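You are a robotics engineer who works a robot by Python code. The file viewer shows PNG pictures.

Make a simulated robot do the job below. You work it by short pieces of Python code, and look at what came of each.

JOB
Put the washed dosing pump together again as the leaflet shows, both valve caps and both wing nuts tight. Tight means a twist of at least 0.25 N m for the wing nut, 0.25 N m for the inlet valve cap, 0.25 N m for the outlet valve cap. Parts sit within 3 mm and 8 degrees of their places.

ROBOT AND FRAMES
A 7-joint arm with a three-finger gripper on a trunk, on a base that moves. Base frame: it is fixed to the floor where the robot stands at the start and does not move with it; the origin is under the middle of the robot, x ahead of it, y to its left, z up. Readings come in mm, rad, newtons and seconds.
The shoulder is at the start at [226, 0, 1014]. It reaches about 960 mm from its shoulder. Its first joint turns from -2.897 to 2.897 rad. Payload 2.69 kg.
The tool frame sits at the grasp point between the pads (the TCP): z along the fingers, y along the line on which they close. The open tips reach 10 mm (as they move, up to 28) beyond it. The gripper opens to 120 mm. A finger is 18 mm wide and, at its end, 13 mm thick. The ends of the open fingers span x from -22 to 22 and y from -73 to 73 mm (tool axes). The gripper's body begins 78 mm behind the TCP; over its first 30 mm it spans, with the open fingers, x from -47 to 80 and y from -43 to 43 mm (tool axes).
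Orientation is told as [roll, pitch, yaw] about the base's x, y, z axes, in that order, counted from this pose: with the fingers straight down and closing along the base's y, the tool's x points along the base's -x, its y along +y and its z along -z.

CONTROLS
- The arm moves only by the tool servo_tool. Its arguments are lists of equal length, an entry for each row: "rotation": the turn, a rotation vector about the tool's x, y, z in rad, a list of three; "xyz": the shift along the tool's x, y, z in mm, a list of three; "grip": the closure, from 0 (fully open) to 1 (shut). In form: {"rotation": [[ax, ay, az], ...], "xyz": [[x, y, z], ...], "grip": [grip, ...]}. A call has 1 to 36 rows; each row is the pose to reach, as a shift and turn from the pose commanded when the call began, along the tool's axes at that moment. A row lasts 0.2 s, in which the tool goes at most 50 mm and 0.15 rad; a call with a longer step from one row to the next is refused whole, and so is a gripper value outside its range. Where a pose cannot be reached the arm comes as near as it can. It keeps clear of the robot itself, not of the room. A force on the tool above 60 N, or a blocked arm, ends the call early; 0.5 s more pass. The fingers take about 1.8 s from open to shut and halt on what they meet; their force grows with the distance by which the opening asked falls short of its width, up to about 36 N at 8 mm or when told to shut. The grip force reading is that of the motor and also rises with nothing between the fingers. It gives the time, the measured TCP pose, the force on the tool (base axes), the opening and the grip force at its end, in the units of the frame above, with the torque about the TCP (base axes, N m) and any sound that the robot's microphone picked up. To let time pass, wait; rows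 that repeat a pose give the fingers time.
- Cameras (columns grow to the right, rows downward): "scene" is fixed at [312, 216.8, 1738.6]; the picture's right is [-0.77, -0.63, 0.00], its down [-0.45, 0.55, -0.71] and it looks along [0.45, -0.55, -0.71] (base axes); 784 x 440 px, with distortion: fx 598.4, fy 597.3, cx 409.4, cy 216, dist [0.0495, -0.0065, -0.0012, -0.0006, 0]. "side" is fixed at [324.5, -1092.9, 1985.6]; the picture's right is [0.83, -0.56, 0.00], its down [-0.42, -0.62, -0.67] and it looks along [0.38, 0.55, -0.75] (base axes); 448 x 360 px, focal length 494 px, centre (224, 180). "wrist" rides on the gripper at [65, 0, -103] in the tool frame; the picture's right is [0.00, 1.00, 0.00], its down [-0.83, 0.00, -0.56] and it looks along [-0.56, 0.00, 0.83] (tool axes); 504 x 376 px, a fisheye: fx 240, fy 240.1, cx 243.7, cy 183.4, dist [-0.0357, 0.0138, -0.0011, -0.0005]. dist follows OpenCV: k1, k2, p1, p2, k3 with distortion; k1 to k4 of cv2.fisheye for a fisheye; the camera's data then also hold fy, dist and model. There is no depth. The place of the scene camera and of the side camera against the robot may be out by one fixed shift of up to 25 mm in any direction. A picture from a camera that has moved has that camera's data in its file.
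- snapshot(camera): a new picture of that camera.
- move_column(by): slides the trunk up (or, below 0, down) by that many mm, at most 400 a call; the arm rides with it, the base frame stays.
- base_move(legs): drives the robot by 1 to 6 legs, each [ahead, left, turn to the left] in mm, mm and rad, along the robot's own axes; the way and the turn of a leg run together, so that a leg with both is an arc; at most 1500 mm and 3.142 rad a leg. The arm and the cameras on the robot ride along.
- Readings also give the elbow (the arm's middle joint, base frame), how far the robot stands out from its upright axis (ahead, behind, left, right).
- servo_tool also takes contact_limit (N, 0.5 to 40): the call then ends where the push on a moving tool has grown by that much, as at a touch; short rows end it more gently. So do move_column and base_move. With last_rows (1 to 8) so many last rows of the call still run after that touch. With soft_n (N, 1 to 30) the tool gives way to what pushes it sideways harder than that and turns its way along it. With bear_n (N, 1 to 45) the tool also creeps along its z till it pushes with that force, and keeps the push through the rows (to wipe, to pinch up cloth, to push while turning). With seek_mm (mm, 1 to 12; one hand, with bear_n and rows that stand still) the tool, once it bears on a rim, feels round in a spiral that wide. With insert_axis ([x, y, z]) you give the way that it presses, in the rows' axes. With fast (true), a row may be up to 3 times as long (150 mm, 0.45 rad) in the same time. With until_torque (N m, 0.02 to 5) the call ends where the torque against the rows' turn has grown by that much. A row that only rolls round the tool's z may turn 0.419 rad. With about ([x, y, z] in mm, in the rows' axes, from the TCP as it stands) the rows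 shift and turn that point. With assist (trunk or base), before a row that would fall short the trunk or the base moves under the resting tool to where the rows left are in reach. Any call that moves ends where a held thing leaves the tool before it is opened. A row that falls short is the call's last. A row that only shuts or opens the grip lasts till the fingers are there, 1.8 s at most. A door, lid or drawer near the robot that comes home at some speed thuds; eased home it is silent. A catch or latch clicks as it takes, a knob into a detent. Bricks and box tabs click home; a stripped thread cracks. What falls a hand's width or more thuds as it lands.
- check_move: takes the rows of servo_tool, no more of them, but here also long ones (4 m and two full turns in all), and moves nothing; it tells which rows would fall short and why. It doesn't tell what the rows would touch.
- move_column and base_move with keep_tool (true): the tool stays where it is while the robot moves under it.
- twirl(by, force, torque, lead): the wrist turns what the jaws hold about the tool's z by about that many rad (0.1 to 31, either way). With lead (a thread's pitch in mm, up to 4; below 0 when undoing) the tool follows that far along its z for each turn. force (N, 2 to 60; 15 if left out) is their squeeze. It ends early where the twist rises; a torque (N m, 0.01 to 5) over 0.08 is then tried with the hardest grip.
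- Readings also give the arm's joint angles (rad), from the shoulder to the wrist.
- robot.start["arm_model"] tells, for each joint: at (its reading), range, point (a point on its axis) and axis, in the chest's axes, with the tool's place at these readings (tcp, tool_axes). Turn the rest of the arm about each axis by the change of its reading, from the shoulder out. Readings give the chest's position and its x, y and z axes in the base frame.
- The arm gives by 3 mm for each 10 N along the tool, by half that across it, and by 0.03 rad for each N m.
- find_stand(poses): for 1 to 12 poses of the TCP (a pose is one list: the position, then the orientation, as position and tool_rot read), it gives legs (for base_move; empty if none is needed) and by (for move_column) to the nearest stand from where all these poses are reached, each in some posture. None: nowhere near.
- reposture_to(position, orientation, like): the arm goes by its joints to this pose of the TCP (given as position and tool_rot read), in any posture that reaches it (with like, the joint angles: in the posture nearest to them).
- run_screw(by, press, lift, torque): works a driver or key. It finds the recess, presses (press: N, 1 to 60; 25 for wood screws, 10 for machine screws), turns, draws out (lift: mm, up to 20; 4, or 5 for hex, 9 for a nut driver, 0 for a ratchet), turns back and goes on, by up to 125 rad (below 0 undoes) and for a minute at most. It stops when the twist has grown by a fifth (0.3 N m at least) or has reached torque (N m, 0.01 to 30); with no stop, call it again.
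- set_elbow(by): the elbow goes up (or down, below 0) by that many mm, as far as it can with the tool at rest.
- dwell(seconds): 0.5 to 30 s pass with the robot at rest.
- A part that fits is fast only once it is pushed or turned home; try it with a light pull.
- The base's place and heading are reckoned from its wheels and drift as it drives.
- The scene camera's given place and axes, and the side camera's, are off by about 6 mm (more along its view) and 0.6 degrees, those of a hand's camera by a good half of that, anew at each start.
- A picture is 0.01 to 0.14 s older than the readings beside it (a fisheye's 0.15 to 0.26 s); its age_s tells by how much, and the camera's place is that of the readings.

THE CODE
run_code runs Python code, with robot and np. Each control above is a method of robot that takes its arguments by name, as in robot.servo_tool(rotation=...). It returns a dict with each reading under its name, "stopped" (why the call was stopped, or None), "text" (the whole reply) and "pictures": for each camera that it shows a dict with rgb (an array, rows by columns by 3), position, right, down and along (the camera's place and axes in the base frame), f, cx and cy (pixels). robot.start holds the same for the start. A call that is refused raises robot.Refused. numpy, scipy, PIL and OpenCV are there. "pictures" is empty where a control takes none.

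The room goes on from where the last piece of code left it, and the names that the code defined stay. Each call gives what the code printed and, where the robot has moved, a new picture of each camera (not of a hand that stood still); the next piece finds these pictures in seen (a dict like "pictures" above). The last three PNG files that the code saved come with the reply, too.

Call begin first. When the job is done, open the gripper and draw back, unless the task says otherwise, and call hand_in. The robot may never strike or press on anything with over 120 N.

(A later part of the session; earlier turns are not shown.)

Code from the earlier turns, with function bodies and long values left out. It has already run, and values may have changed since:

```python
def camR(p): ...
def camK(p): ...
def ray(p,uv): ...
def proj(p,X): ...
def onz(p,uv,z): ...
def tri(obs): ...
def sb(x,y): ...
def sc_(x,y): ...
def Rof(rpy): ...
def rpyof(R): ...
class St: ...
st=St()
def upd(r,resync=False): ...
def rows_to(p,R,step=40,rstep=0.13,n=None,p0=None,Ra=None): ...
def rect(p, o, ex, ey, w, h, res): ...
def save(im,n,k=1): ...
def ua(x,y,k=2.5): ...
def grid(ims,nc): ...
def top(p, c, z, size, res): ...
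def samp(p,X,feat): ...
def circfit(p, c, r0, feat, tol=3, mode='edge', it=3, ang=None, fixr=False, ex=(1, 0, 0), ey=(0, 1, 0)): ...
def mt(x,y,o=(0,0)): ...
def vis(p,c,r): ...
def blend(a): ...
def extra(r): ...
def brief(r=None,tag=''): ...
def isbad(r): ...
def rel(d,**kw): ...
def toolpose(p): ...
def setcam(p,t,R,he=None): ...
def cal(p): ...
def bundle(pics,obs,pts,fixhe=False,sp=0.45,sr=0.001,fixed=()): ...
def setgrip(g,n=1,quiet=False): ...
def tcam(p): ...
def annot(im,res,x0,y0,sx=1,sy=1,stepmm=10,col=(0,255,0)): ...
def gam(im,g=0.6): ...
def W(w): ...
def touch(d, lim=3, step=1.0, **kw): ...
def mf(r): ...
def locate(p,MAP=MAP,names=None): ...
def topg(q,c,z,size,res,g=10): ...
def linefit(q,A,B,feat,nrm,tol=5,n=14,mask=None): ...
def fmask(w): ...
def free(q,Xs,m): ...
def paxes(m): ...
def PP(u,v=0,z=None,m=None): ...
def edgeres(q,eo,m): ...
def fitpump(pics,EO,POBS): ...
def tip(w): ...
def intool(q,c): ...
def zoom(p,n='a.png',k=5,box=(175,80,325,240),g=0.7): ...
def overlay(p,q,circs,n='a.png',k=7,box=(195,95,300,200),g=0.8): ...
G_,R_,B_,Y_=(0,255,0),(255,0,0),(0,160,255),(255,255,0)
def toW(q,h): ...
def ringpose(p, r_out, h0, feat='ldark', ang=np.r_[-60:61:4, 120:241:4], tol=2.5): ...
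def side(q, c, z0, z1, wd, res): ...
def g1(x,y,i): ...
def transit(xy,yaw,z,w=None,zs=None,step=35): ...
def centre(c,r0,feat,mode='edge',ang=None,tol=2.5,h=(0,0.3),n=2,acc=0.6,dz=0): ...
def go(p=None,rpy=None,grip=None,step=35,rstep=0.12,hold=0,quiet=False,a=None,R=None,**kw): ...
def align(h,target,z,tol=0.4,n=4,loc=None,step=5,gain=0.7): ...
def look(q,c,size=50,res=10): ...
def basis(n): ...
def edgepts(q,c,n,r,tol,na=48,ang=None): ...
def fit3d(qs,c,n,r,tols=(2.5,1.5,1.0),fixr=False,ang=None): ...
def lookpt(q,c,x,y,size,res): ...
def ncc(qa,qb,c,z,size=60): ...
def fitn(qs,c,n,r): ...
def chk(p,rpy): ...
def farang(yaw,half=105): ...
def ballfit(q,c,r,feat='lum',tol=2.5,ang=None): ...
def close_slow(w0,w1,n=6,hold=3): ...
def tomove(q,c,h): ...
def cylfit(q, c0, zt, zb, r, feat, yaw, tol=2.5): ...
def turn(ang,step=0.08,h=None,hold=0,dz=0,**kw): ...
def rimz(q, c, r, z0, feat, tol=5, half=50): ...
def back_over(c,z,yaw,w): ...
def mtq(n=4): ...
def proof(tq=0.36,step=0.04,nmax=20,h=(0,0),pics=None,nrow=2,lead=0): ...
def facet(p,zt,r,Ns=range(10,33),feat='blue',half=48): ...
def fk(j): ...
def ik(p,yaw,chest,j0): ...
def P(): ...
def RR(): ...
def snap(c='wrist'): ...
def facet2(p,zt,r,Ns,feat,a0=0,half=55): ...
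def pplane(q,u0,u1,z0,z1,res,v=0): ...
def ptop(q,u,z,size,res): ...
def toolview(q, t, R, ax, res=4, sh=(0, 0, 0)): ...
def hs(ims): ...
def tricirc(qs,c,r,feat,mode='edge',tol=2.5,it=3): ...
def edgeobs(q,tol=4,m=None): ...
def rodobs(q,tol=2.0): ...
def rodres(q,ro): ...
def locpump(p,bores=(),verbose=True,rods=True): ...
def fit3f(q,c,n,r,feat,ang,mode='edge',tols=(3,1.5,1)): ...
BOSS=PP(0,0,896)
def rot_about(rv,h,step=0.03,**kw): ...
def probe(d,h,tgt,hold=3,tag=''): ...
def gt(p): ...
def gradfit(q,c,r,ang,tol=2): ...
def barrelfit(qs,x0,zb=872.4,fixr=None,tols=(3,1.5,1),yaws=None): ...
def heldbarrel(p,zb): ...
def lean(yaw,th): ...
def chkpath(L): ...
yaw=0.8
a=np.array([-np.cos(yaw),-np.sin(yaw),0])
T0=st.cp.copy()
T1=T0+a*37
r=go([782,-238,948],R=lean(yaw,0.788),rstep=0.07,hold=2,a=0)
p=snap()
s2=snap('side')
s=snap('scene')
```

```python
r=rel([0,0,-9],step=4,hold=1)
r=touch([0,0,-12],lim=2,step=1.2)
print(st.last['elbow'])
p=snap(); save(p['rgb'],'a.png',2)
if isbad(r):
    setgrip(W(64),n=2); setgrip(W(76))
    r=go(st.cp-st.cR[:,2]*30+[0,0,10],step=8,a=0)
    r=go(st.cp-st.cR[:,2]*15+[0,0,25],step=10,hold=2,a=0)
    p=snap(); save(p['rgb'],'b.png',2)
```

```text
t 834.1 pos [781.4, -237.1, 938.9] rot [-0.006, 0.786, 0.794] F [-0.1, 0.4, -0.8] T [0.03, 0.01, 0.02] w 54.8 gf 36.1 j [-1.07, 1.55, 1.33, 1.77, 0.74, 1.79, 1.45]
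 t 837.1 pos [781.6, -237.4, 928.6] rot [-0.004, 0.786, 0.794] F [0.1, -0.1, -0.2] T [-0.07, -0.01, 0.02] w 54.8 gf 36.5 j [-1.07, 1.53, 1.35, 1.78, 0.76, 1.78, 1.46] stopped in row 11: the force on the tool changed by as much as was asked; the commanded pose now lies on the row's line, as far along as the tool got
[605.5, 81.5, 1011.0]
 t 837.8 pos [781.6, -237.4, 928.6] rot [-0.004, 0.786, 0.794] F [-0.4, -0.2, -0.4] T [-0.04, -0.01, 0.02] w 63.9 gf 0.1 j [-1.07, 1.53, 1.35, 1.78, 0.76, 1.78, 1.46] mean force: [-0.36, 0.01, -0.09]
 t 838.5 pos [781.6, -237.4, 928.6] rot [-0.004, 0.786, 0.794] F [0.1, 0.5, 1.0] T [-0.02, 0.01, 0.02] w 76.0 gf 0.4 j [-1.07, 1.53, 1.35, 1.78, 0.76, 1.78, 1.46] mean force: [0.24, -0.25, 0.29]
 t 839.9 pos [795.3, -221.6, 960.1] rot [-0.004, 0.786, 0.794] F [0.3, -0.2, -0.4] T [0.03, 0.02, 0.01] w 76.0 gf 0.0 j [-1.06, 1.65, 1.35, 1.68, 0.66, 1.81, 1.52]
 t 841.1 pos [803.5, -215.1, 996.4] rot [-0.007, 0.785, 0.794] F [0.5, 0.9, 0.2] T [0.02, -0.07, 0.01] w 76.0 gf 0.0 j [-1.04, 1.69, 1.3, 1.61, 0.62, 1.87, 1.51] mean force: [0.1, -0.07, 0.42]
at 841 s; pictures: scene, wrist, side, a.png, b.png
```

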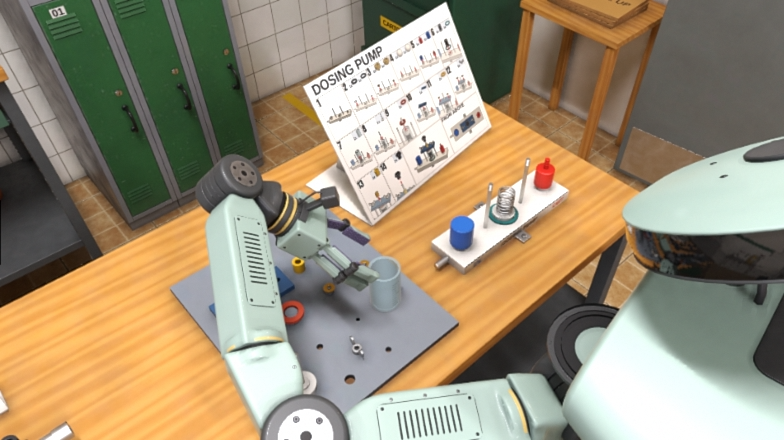

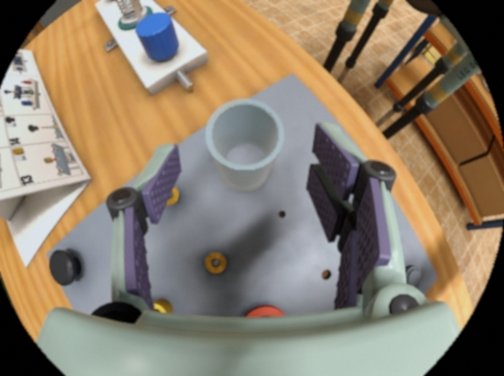

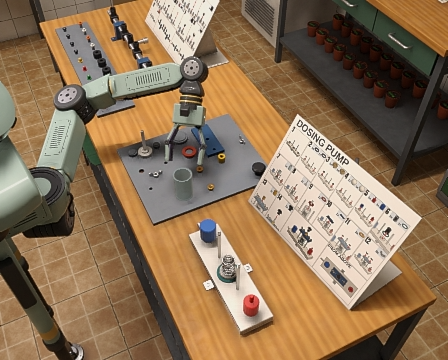

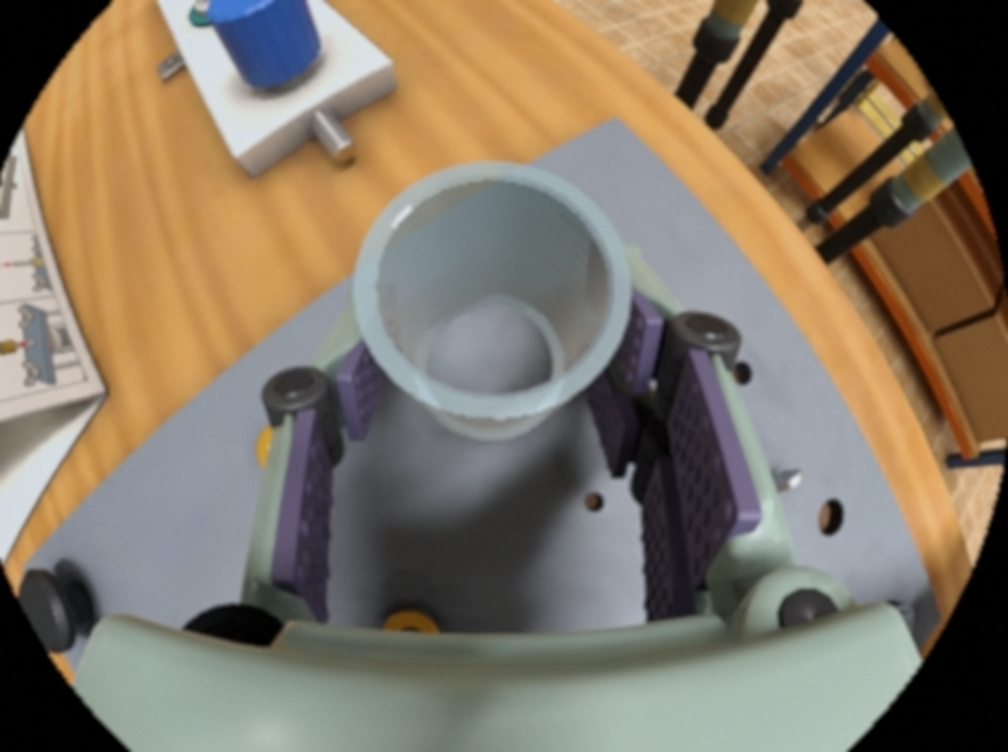

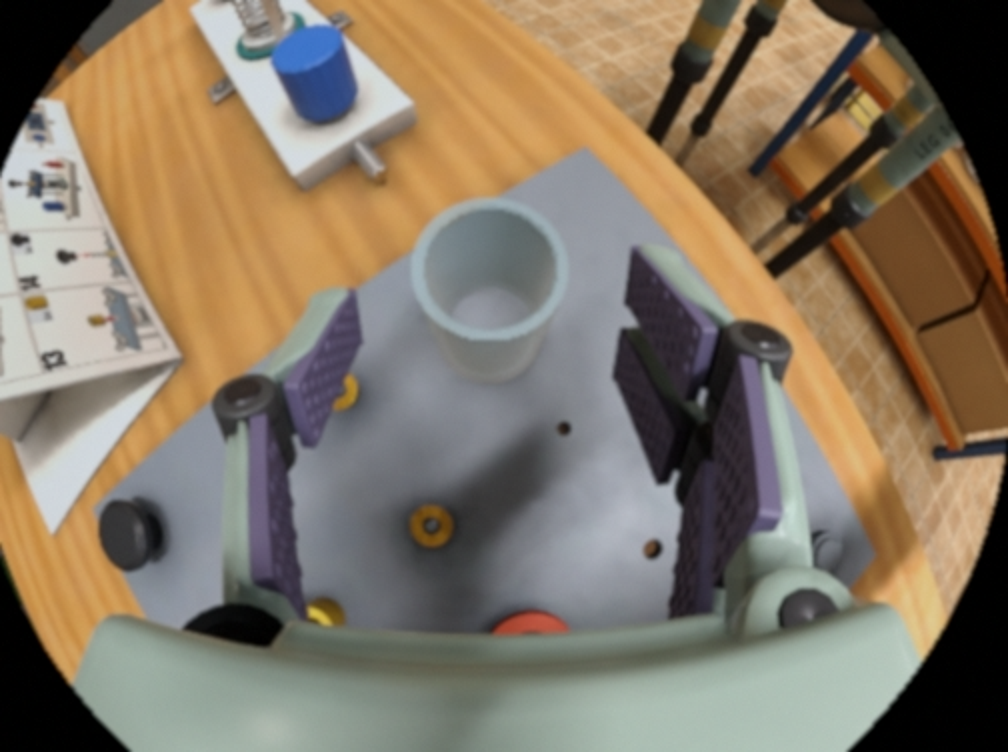

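```python
r=go([800,-218,1015],step=15,a=0)
r=go([776,-245,1005],[0,0,0.87],step=10,rstep=0.09,hold=3,grip=W(70),a=0)
p=snap(); q=cal(p); print(q['t'])
x,e=barrelfit([q],[776,-245,958,27.5],fixr=27.5); print(x,e, intool(q,x[:3]))
overlay(p,q,[([x[0],x[1],x[2]],27.5,G_),([x[0],x[1],872.4],27.5,R_),([x[0],x[1],x[2]],23,Y_)],'a.png',k=5,box=(175,40,325,220))
```

```text
t 841.9 pos [799.3, -217.7, 1016.6] rot [-0.007, 0.785, 0.794] F [-0.4, 0.6, -0.5] T [-0.05, 0.0, -0.02] w 76.0 gf 0.0 j [-1.04, 1.71, 1.28, 1.6, 0.59, 1.89, 1.48]
 t 844.4 pos [774.2, -246.0, 1005.0] rot [-0.001, -0.001, 0.867] F [-0.1, -0.4, -0.5] T [-0.02, 0.0, 0.0] w 70.0 gf 0.1 j [-1.09, 2.0, 1.17, 2.04, 1.01, 1.7, 1.2] mean force: [-0.14, -0.19, -0.12]
[ 776.1  -245.78 1005.05]
[ 774.67 -246.04  958.44   27.5 ] 0.12 [ 1.19  0.93 46.61]
at 844 s; pictures: scene, wrist, side, a.png
```

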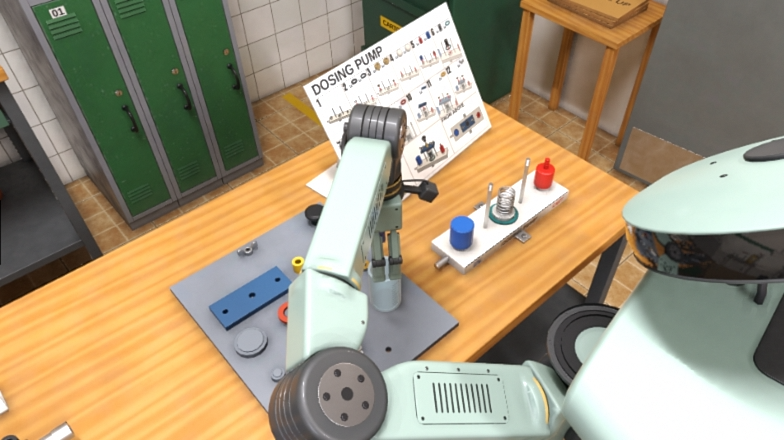

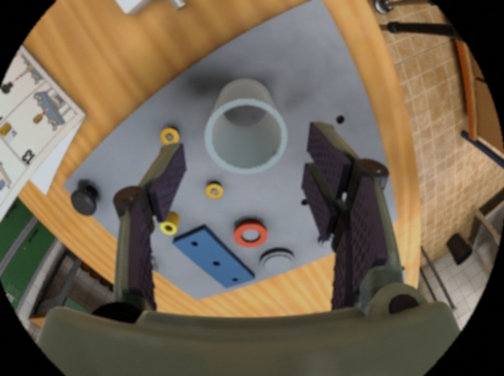

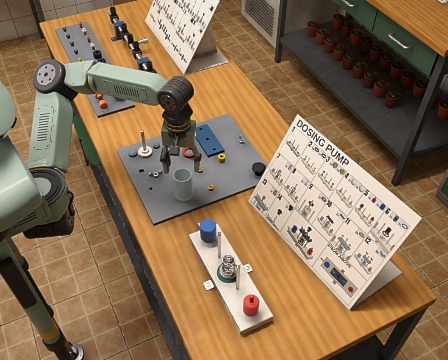

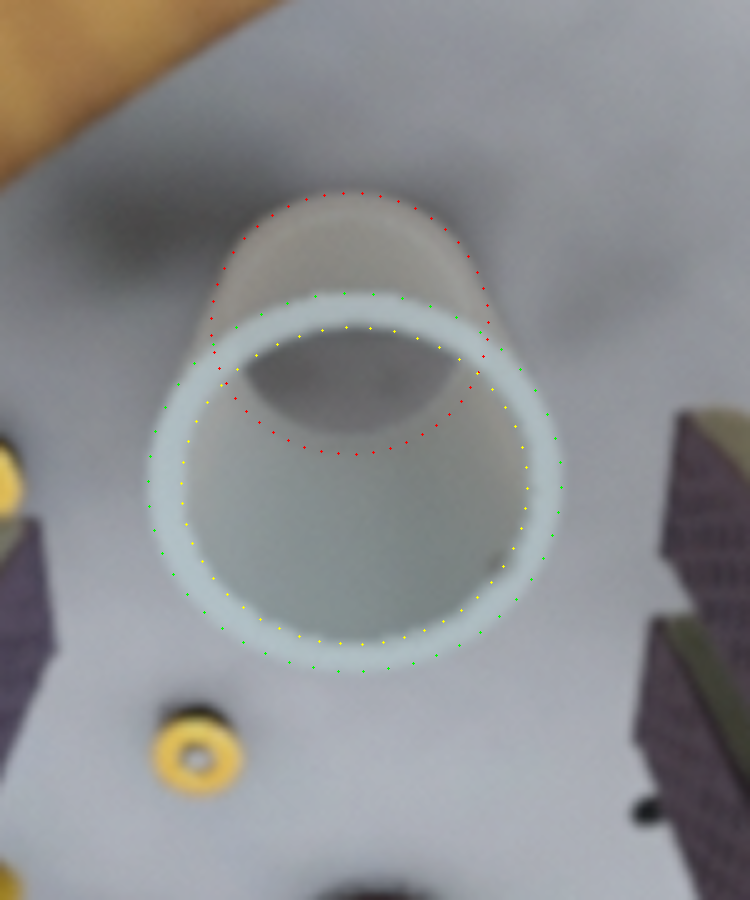

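```python
d=q['Rt']@np.array([1.19,0.93-0.5,0]); d[2]=0
r=rel(d+[0,0,-15],step=8,hold=1,quiet=True)
r=touch([0,0,-35.5],lim=3,step=4,hold=2)
p=snap(); zb=P()[2]-872.4; print(zb); heldbarrel(p,zb)
setgrip(W(58)); setgrip(W(42),n=2)
r=rel([0,0,8],step=4,hold=2)
p=snap(); hb=heldbarrel(p,zb)
tq=tcam(p); overlay(p,tq,[(hb[0],27.5,G_),(hb[1],27.5,R_),(hb[0],23,Y_)],'a.png',k=5,box=(165,60,335,260))
```

```text
t 847.7 pos [775.6, -245.7, 955.5] rot [-0.001, 0.001, 0.867] F [0.7, -0.5, 0.2] T [0.02, 0.01, -0.01] w 70.0 gf 0.1 j [-1.1, 1.94, 1.25, 2.13, 1.09, 1.62, 1.17] mean force: [0.47, -0.04, -0.4]
83.10000000000002
top far (array([-2.15,  0.71, -1.9 ]), np.float64(0.29034691721672523)) top near inner (array([-0.16,  1.09, -1.9 ]), np.float64(0.20156253860779216)) foot (array([-0.12,  0.43, 83.1 ]), np.float64(0.09071267068978273))
 t 848.3 pos [775.7, -245.7, 955.5] rot [-0.001, -0.001, 0.867] F [0.2, 1.1, -0.6] T [0.0, -0.01, 0.01] w 57.8 gf 0.1 j [-1.1, 1.94, 1.25, 2.13, 1.09, 1.62, 1.17] mean force: [0.36, -0.04, 0.31]
 t 849.3 pos [775.6, -245.7, 955.6] rot [-0.001, -0.001, 0.867] F [0.4, 0.1, 0.7] T [0.0, 0.0, 0.02] w 54.1 gf 35.6 j [-1.1, 1.94, 1.25, 2.13, 1.09, 1.62, 1.17] mean force: [-0.27, -0.24, 0.32]
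 t 850.4 pos [774.3, -245.4, 962.0] rot [-0.001, -0.001, 0.867] F [0.2, 0.2, -0.6] T [0.0, 0.0, 0.03] w 54.1 gf 36.0 j [-1.1, 1.95, 1.24, 2.12, 1.08, 1.64, 1.18] mean force: [-0.23, 0.16, -0.91]
top far (array([-1.96,  0.64, -1.9 ]), np.float64(0.1638181984567062)) top near inner (array([-0.04,  0.99, -1.9 ]), np.float64(0.21932847461651406)) foot (array([-0.1 ,  0.43, 83.1 ]), np.float64(0.08691670515954897))
at 850 s; pictures: scene, wrist, side, a.png
```

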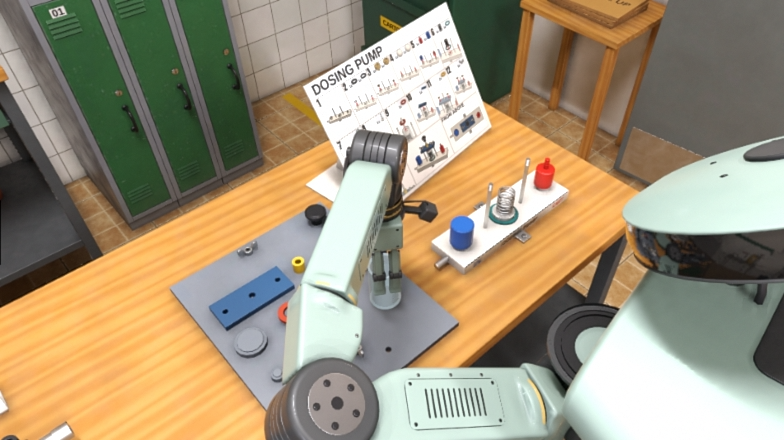

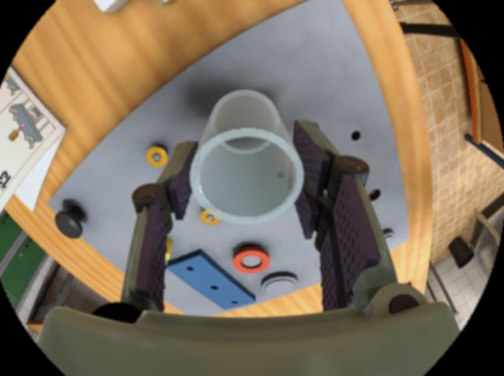

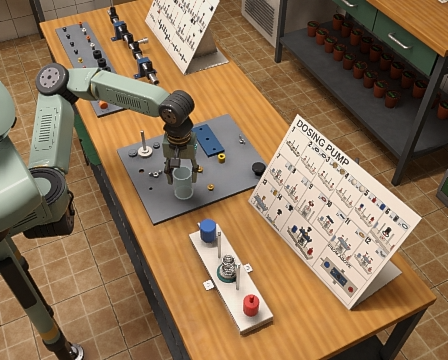

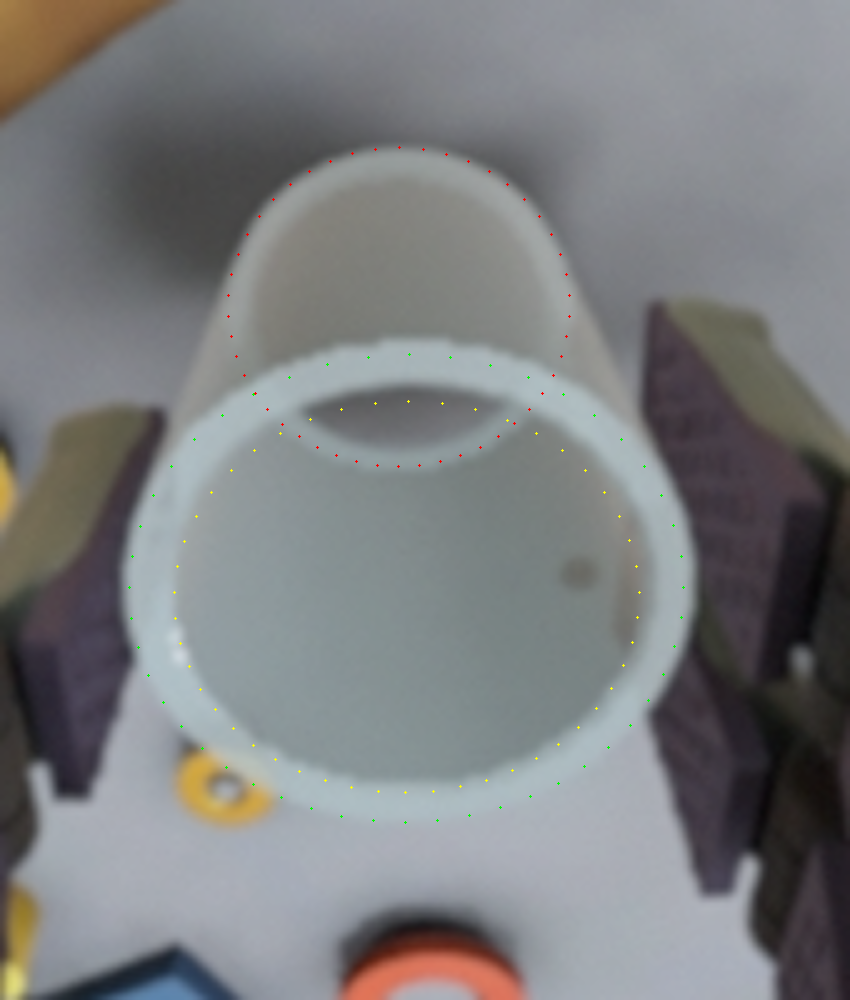

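```python
def carry(p_,rpy=None,minf=15,**kw):
    r=go(p_,rpy,**kw); assert not isbad(r) and r['gripper_force']>minf, 'carry problem'; return r
hB=np.array([-0.1,0.43,83.1])
print(BOSS, PP(0,80,1000))
carry([790,-290,985],step=15)
carry([822,-400,995],step=20)
carry(PP(0,80,1000),step=20)
carry(PP(0,75,1046),step=15)
carry(PP(0,0,1046),step=12,hold=3)
p=snap(); q=locpump(p); print(toW(q,hB)-BOSS); heldbarrel(p,83.1)
save(p['rgb'],'a.png',2)
s=snap('scene'); save(s['rgb'][100:280,420:600],'b.png',5)
```

```text
[ 725.71 -543.39  896.  ] [ 804.86 -555.02 1000.  ]
 t 851.7 pos [789.1, -288.3, 986.0] rot [0.001, 0.001, 0.867] F [0.9, -0.3, -1.5] T [0.0, 0.02, -0.02] w 54.1 gf 36.2 j [-0.94, 1.96, 1.22, 2.02, 1.07, 1.7, 1.09]
 t 853.4 pos [821.3, -399.8, 995.9] rot [-0.001, -0.001, 0.868] F [0.1, -0.5, -0.7] T [-0.01, -0.02, 0.0] w 54.1 gf 35.7 j [-0.58, 1.98, 1.31, 1.79, 1.12, 1.72, 0.97]
 t 855.4 pos [804.8, -555.2, 999.6] rot [0.001, -0.001, 0.867] F [0.3, 0.6, -0.9] T [0.01, -0.03, -0.05] w 54.1 gf 36.1 j [-0.14, 2.02, 1.44, 1.53, 1.13, 1.71, 0.83]
 t 856.6 pos [798.8, -554.3, 1046.6] rot [-0.001, 0.001, 0.867] F [-0.6, 1.0, -1.4] T [-0.04, 0.0, 0.01] w 54.1 gf 35.5 j [-0.13, 2.07, 1.39, 1.46, 1.08, 1.78, 0.85]
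 t 858.7 pos [724.0, -541.5, 1045.0] rot [-0.001, 0.001, 0.867] F [-0.6, 1.0, -0.1] T [-0.03, -0.01, 0.01] w 54.1 gf 35.7 j [-0.19, 2.05, 1.26, 1.7, 1.04, 1.78, 0.63] mean force: [-0.11, -0.1, -0.74]
locpump: edges [31 22  3  0] rods [10 15] dev [-0.2  -0.19  0.29  0.33  0.6  -1.05] res 0.08 0.15 t [ 724.16 -542.57 1045.58]
[-1.87  1.19 66.48]
top far (array([-2.09,  0.92, -1.9 ]), np.float64(0.1098909163943631)) top near inner (array([ 0.07,  1.33, -1.9 ]), np.float64(0.28144845745870484)) foot (array([-0.02,  0.44, 83.1 ]), np.float64(0.16268616310988726))
at 859 s; pictures: scene, wrist, side, a.png, b.png
```

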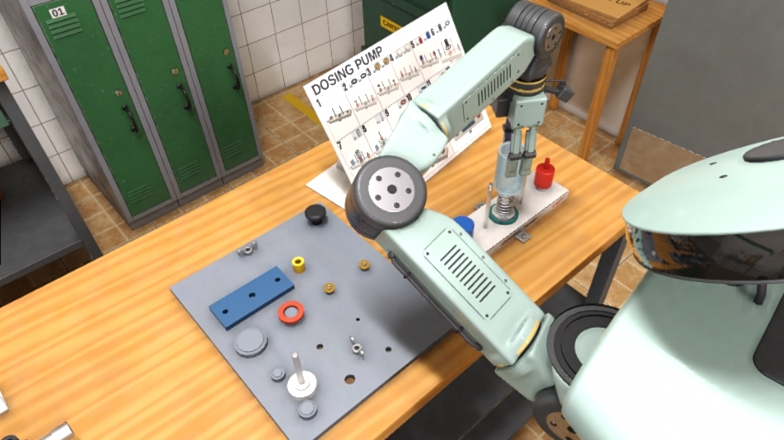

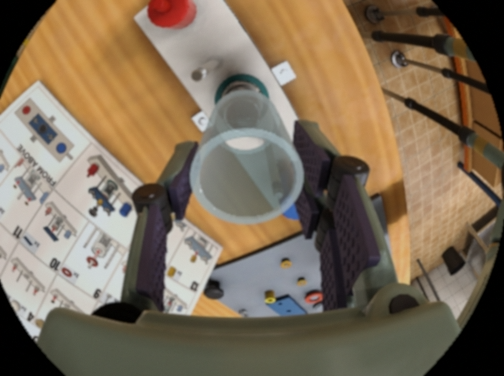

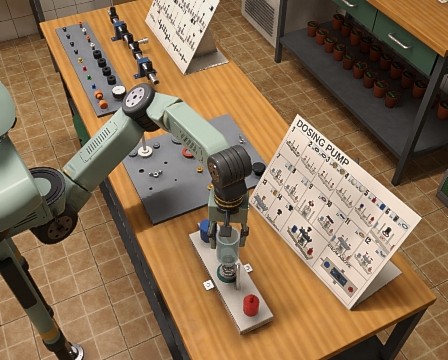

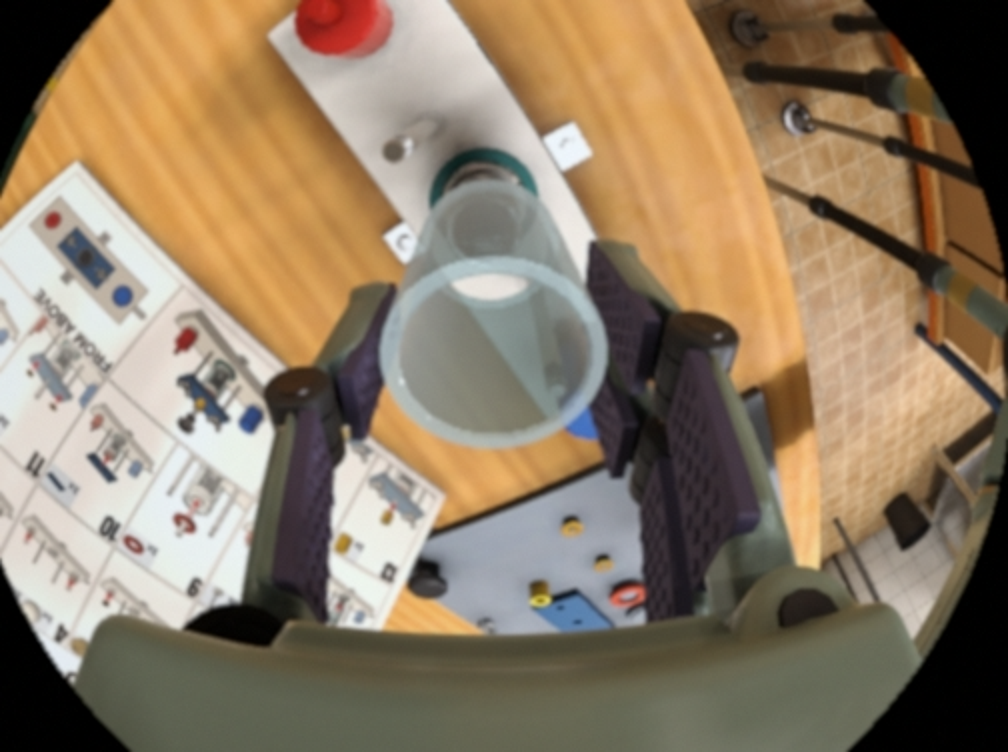

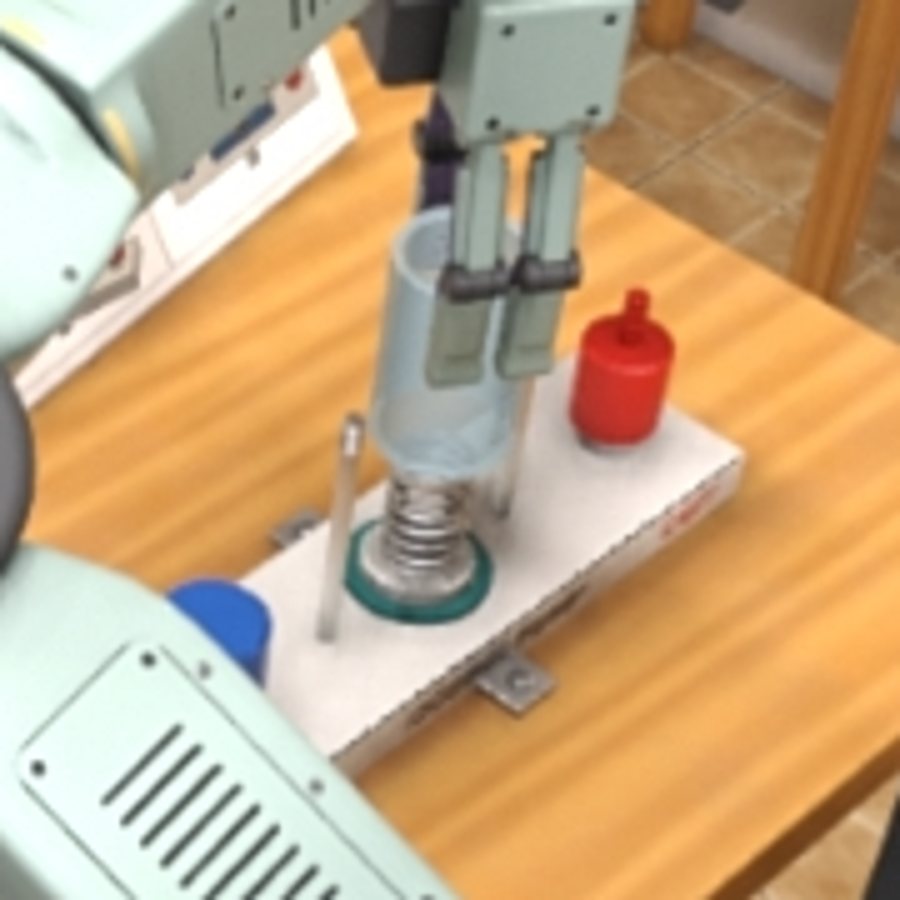

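```python
p,q=align(hB,BOSS,1036,tol=0.6,n=2)
r=touch([0,0,-50],lim=2.5,step=4,hold=2); assert not isbad(r)
p,q=align(hB,BOSS,984,tol=0.35,n=4)
overlay(p,q,[([BOSS[0],BOSS[1],896],22,R_),(toW(q,hB),27.5,G_),(toW(q,hB),23,Y_),([BOSS[0],BOSS[1],887],30.5,B_)],'a.png',k=8,box=(195,70,295,170))
s=snap('scene'); save(s['rgb'][130:260,440:570],'b.png',7)
```

```text
align err [ 1.81 -1.14 -9.5 ] t [ 724.22 -542.61 1045.5 ] tilt [1. 0.]
  align err [-0.54 -0.26 -0.13] t [ 726.49 -543.63 1036.13] tilt [ 1. -1.]
  align err [-0.91  0.47 -0.06] t [ 726.83 -544.31 1036.06] tilt [ 0. -1.]
 t 863.5 pos [726.2, -544.9, 986.2] rot [-0.001, -0.001, 0.867] F [-0.4, 0.4, -0.7] T [0.0, 0.02, 0.01] w 54.1 gf 36.1 j [-0.2, 1.98, 1.34, 1.8, 1.12, 1.69, 0.6] mean force: [-0.41, 0.06, -0.84]
  align err [-0.46  0.65 -2.31] t [ 726.36 -544.47  986.31] tilt [-0. -1.]
  align err [-0.41  0.61  0.62] t [ 726.35 -544.4   983.38] tilt [ 0. -1.]
  align err [-0.41  0.66  0.3 ] t [ 726.41 -544.39  983.7 ] tilt [0. 0.]
  align err [ 0.25 -0.1   0.71] t [ 725.65 -543.68  983.29] tilt [-0. -1.]
at 866 s; pictures: scene, wrist, side, a.png, b.png
```

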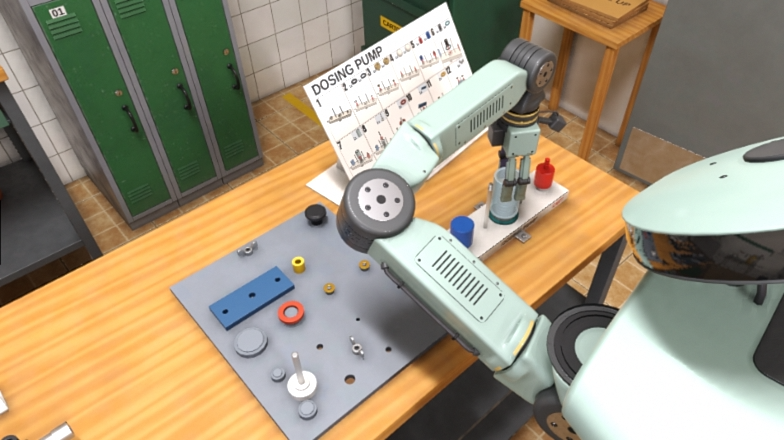

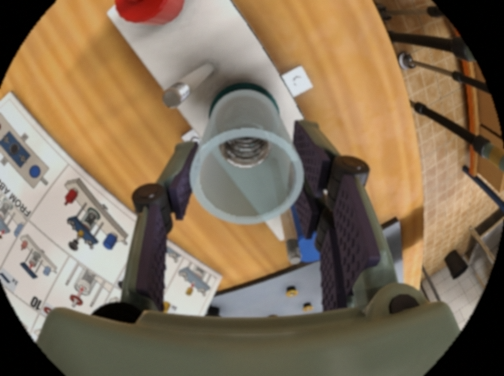

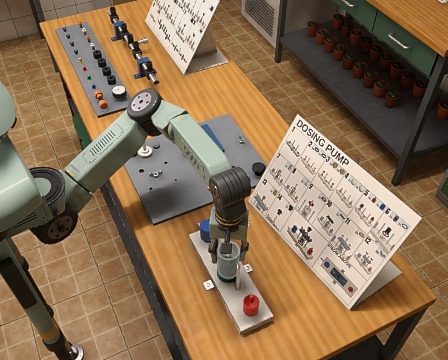

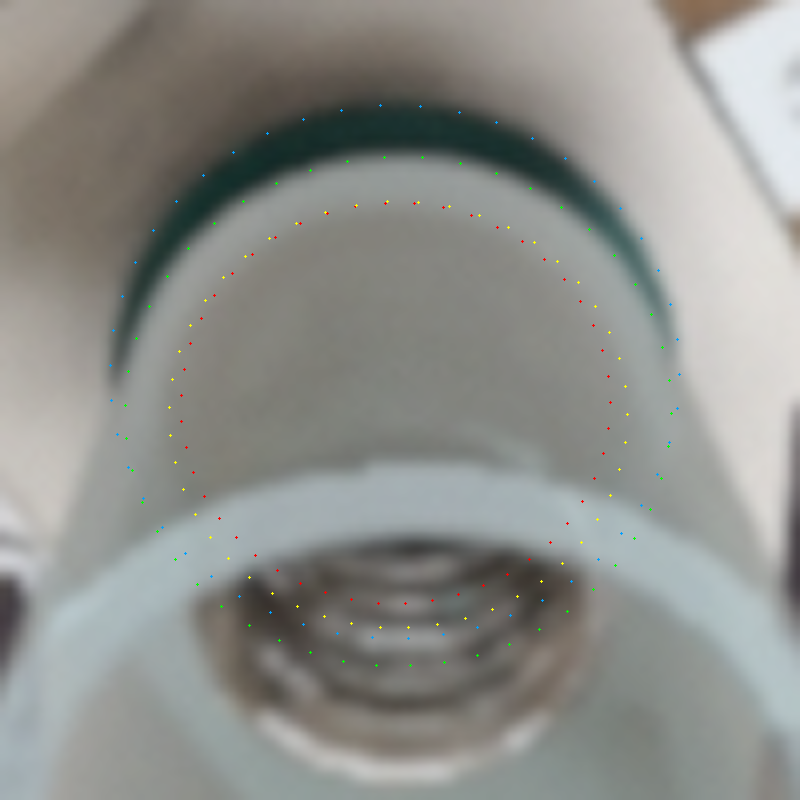

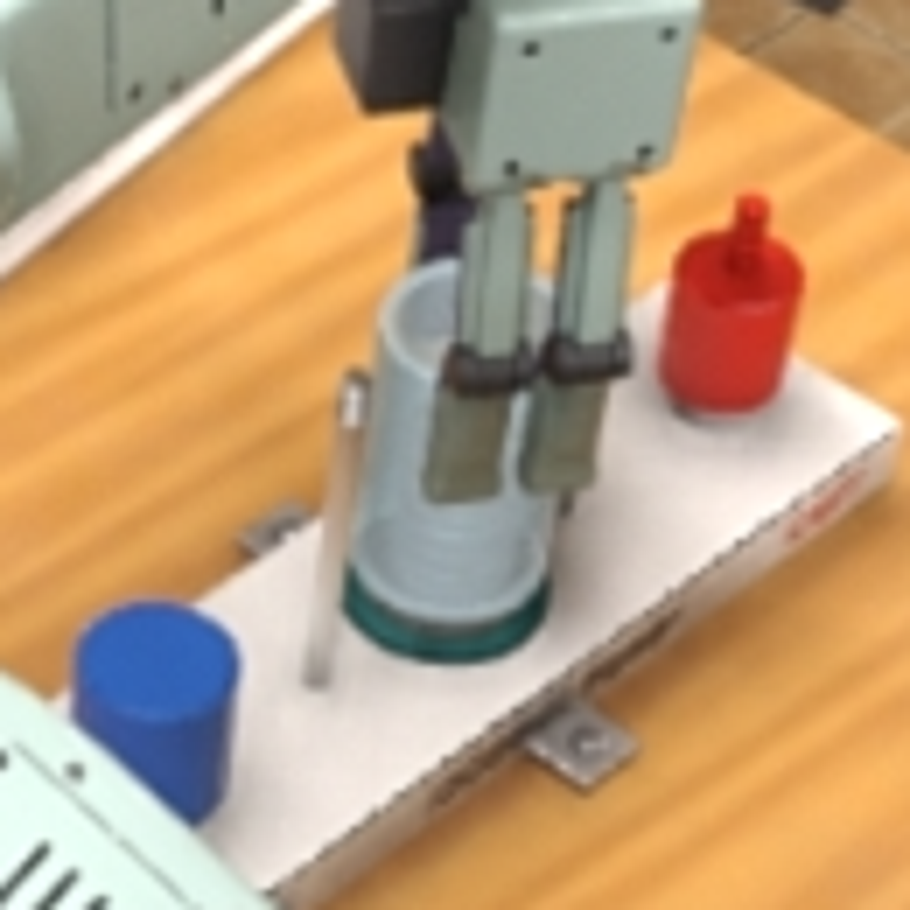

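```python
r=touch([0,0,-17],lim=3,step=1.0)
p=snap(); q=locpump(p); print(toW(q,hB)-BOSS, toW(q,hB)[2])
s=snap('scene'); save(s['rgb'][130:260,440:570],'b.png',7)
```

```text
t 869.5 pos [724.8, -543.7, 971.8] rot [-0.001, -0.001, 0.867] F [0.0, -0.2, -0.1] T [0.03, -0.01, 0.01] w 54.1 gf 36.0 j [-0.21, 1.96, 1.35, 1.83, 1.14, 1.66, 0.59] stopped in row 17: the force on the tool changed by as much as was asked; the commanded pose now lies on the row's line, as far along as the tool got
locpump: edges [38 14  0  0] rods [ 0 20] dev [-0.29  0.47  0.23 -0.12  0.1   0.51] res 0.06 0.04 t [ 725.44 -543.54  970.87]
[-0.4   0.23 -8.23] 887.7715665327663
at 870 s; pictures: scene, wrist, side, b.png
```

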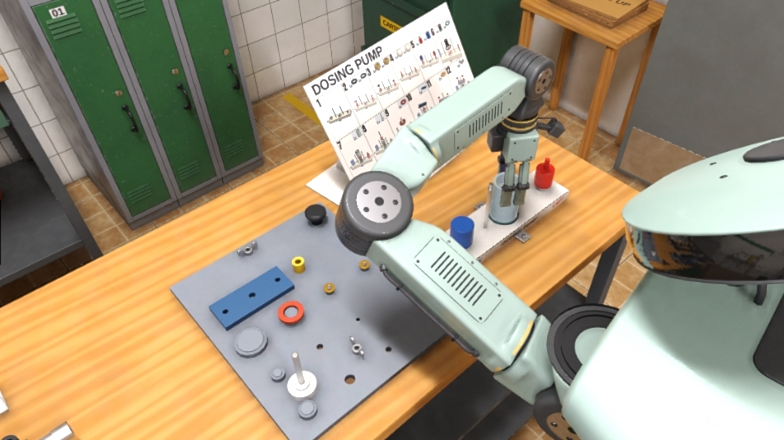

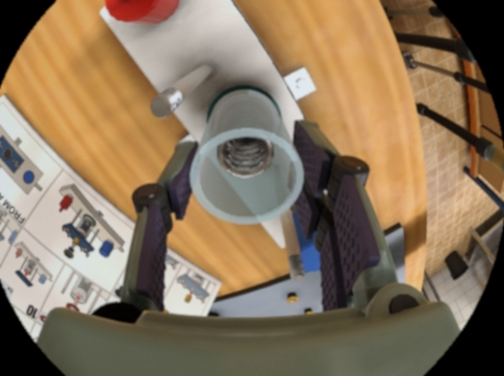

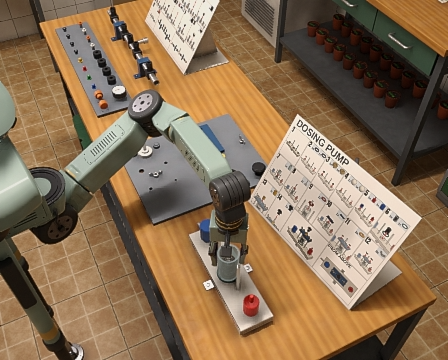

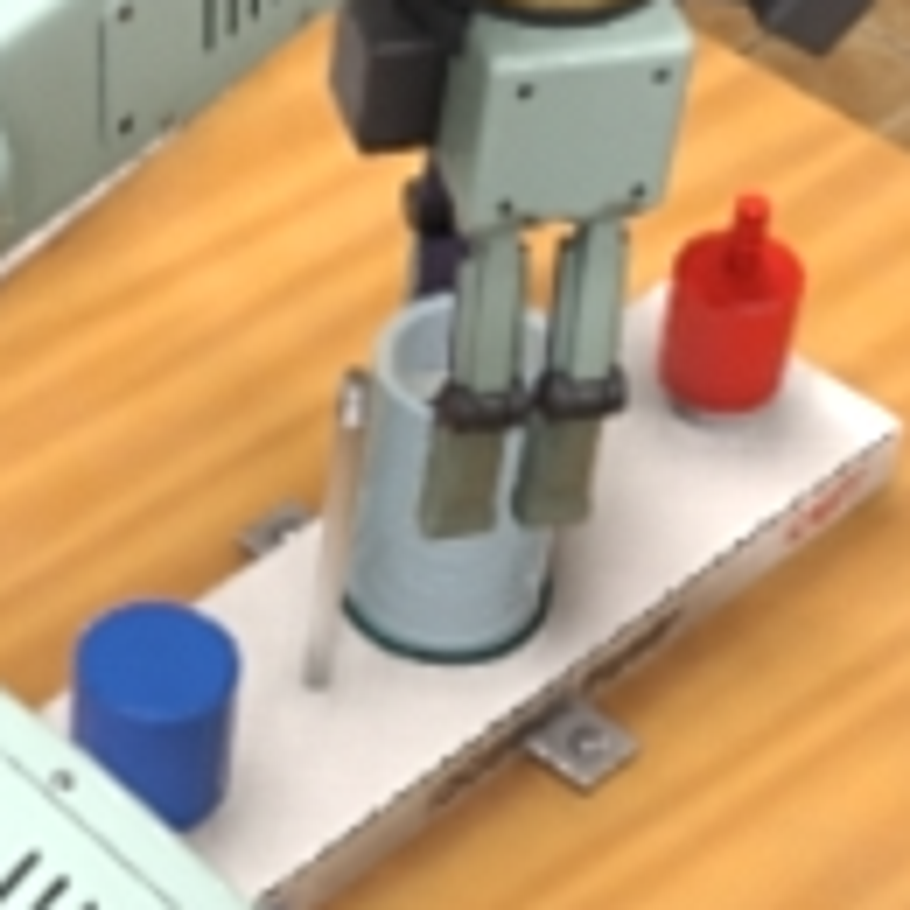

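```python
r=touch([0,0,-4],lim=7,step=0.7)
print(P())
setgrip(W(64),n=2)
r=rel([0,0,20],step=6,quiet=True)
r=go([BOSS[0],BOSS[1],1035],step=12,hold=2)
p=snap(); q=locpump(p)
x,e=barrelfit([q],[BOSS[0],BOSS[1],974,27.5],zb=887.5,fixr=27.5); print(x,e,x[:2]-BOSS[:2])
overlay(p,q,[([x[0],x[1],x[2]],27.5,G_),([x[0],x[1],887.5],27.5,R_),([x[0],x[1],x[2]],23.3,Y_)],'a.png',k=6,box=(185,50,315,200))
s=snap('scene'); save(s['rgb'][130:260,440:570],'b.png',7)
```

```text
t 871.3 pos [724.6, -543.7, 971.8] rot [-0.001, -0.001, 0.867] F [0.3, -0.3, 0.5] T [0.01, 0.0, -0.07] w 54.1 gf 35.7 j [-0.21, 1.96, 1.35, 1.83, 1.14, 1.66, 0.59] stopped in row 6: the force on the tool changed by as much as was asked; the commanded pose now lies on the row's line, as far along as the tool got
[ 725.4 -544.3  971.8]
 t 872.0 pos [724.6, -543.6, 971.9] rot [-0.001, 0.001, 0.867] F [-0.6, 0.1, -0.5] T [0.01, 0.03, 0.01] w 64.1 gf 0.1 j [-0.21, 1.96, 1.35, 1.83, 1.14, 1.66, 0.59] mean force: [0.07, 0.32, -0.06]
 t 874.5 pos [723.8, -541.9, 1032.4] rot [-0.001, -0.001, 0.867] F [0.1, -0.9, 0.3] T [0.0, -0.01, 0.0] w 64.1 gf 0.1 j [-0.19, 2.04, 1.27, 1.72, 1.06, 1.76, 0.62] mean force: [0.09, -0.06, 0.65]
locpump: edges [53 21  2  0] rods [17 15] dev [ 0.38 -0.94  0.64 -0.1   2.95 -1.32] res 0.1 0.19 t [ 724.77 -543.7  1033.37]
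[ 725.29 -543.28  974.     27.5 ] 0.1 [-0.42  0.12]
at 875 s; pictures: scene, wrist, side, a.png, b.png
```

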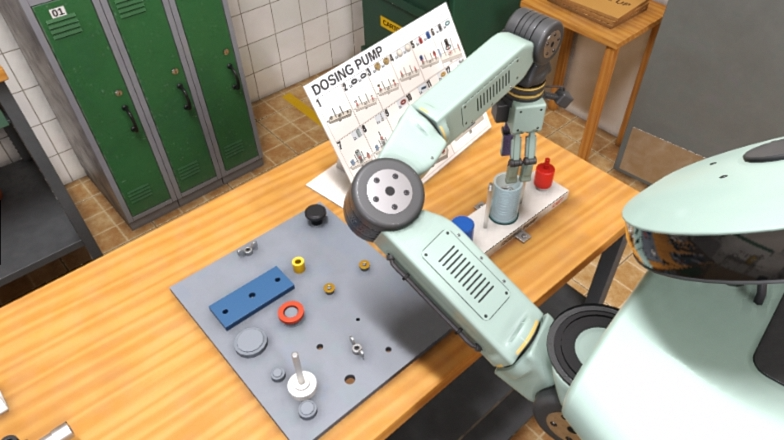

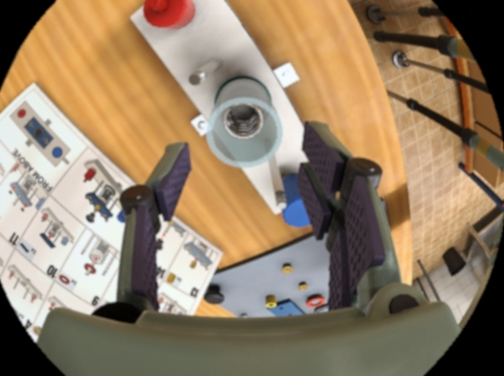

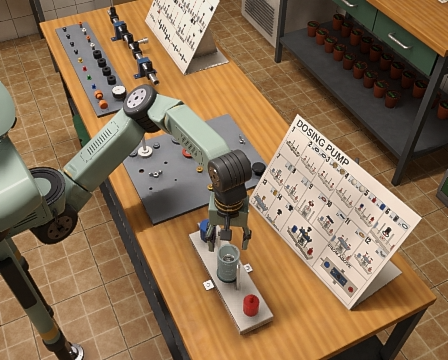

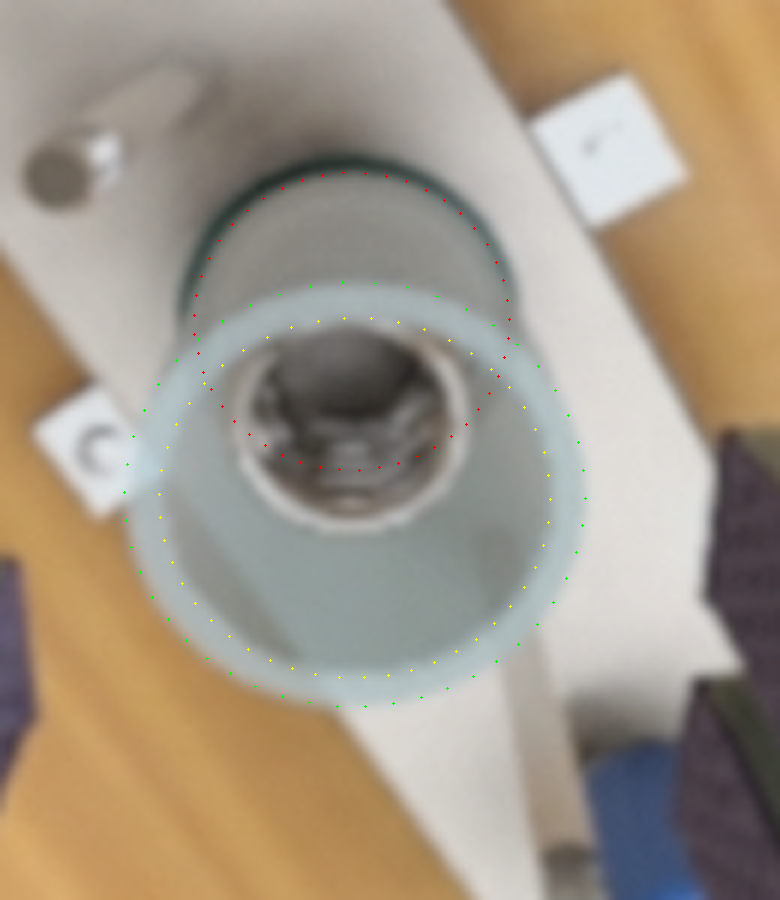

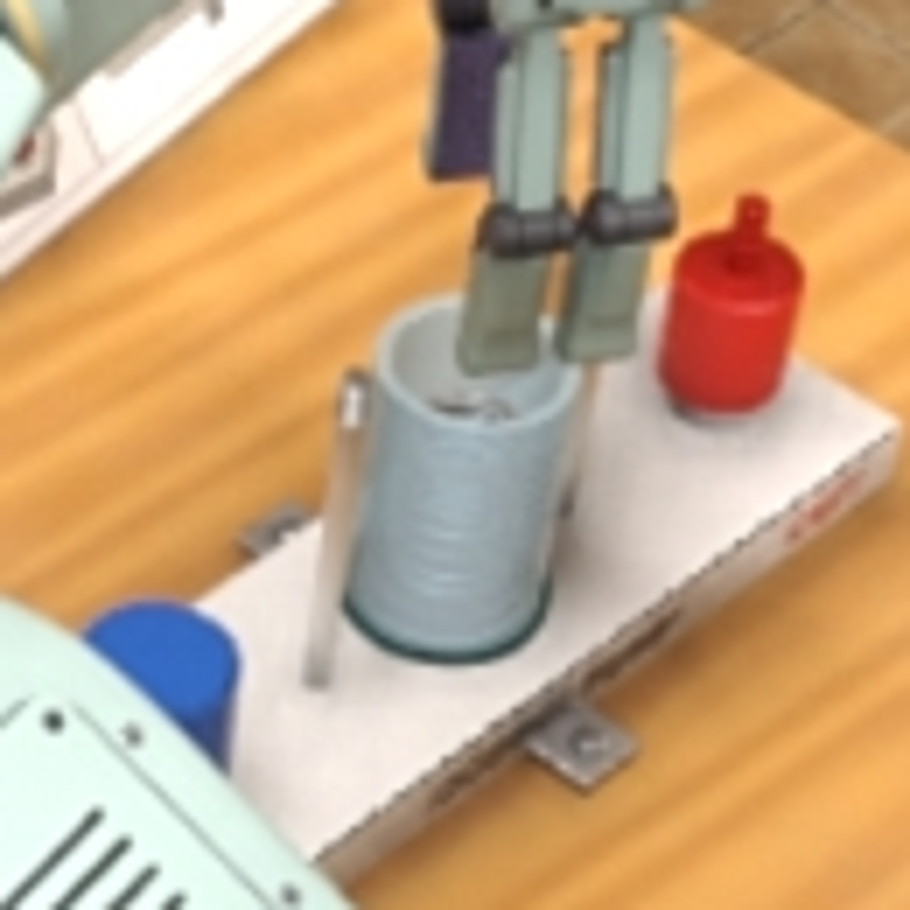

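```python
BAR=np.array([725.4,-543.3,974.])
r=go([BOSS[0],BOSS[1],1055],step=15,quiet=True)
r=go([800,-290,1050],step=35,grip=W(45),quiet=True); assert not isbad(r)
r=go([800,-100,1030],step=35,quiet=True); assert not isbad(r)
r=go([790,-95,960],step=20,hold=3); assert not isbad(r)
pp1=snap(); save(pp1['rgb'],'a.png',2)
r=go([790,-95,1020],step=20,quiet=True)
r=go([760,-30,1015],step=20,hold=3); assert not isbad(r)
pp2=snap(); save(pp2['rgb'],'b.png',2)
```

```text
t 880.5 pos [789.9, -94.3, 960.6] rot [0.0, 0.0, 0.868] F [0.6, 0.3, 0.3] T [0.01, 0.01, -0.03] w 45.2 gf 0.1 j [-1.38, 1.85, 1.24, 2.01, 1.17, 1.74, 1.56] mean force: [-0.08, -0.08, -0.48]
 t 883.1 pos [759.7, -28.3, 1013.5] rot [0.0, 0.0, 0.868] F [-0.1, 0.0, -0.2] T [-0.03, 0.01, -0.02] w 45.2 gf 0.0 j [-1.54, 1.89, 1.14, 1.93, 1.1, 1.84, 1.75] mean force: [-0.1, 0.36, -0.2]
at 883 s; pictures: scene, wrist, side, a.png, b.png
```

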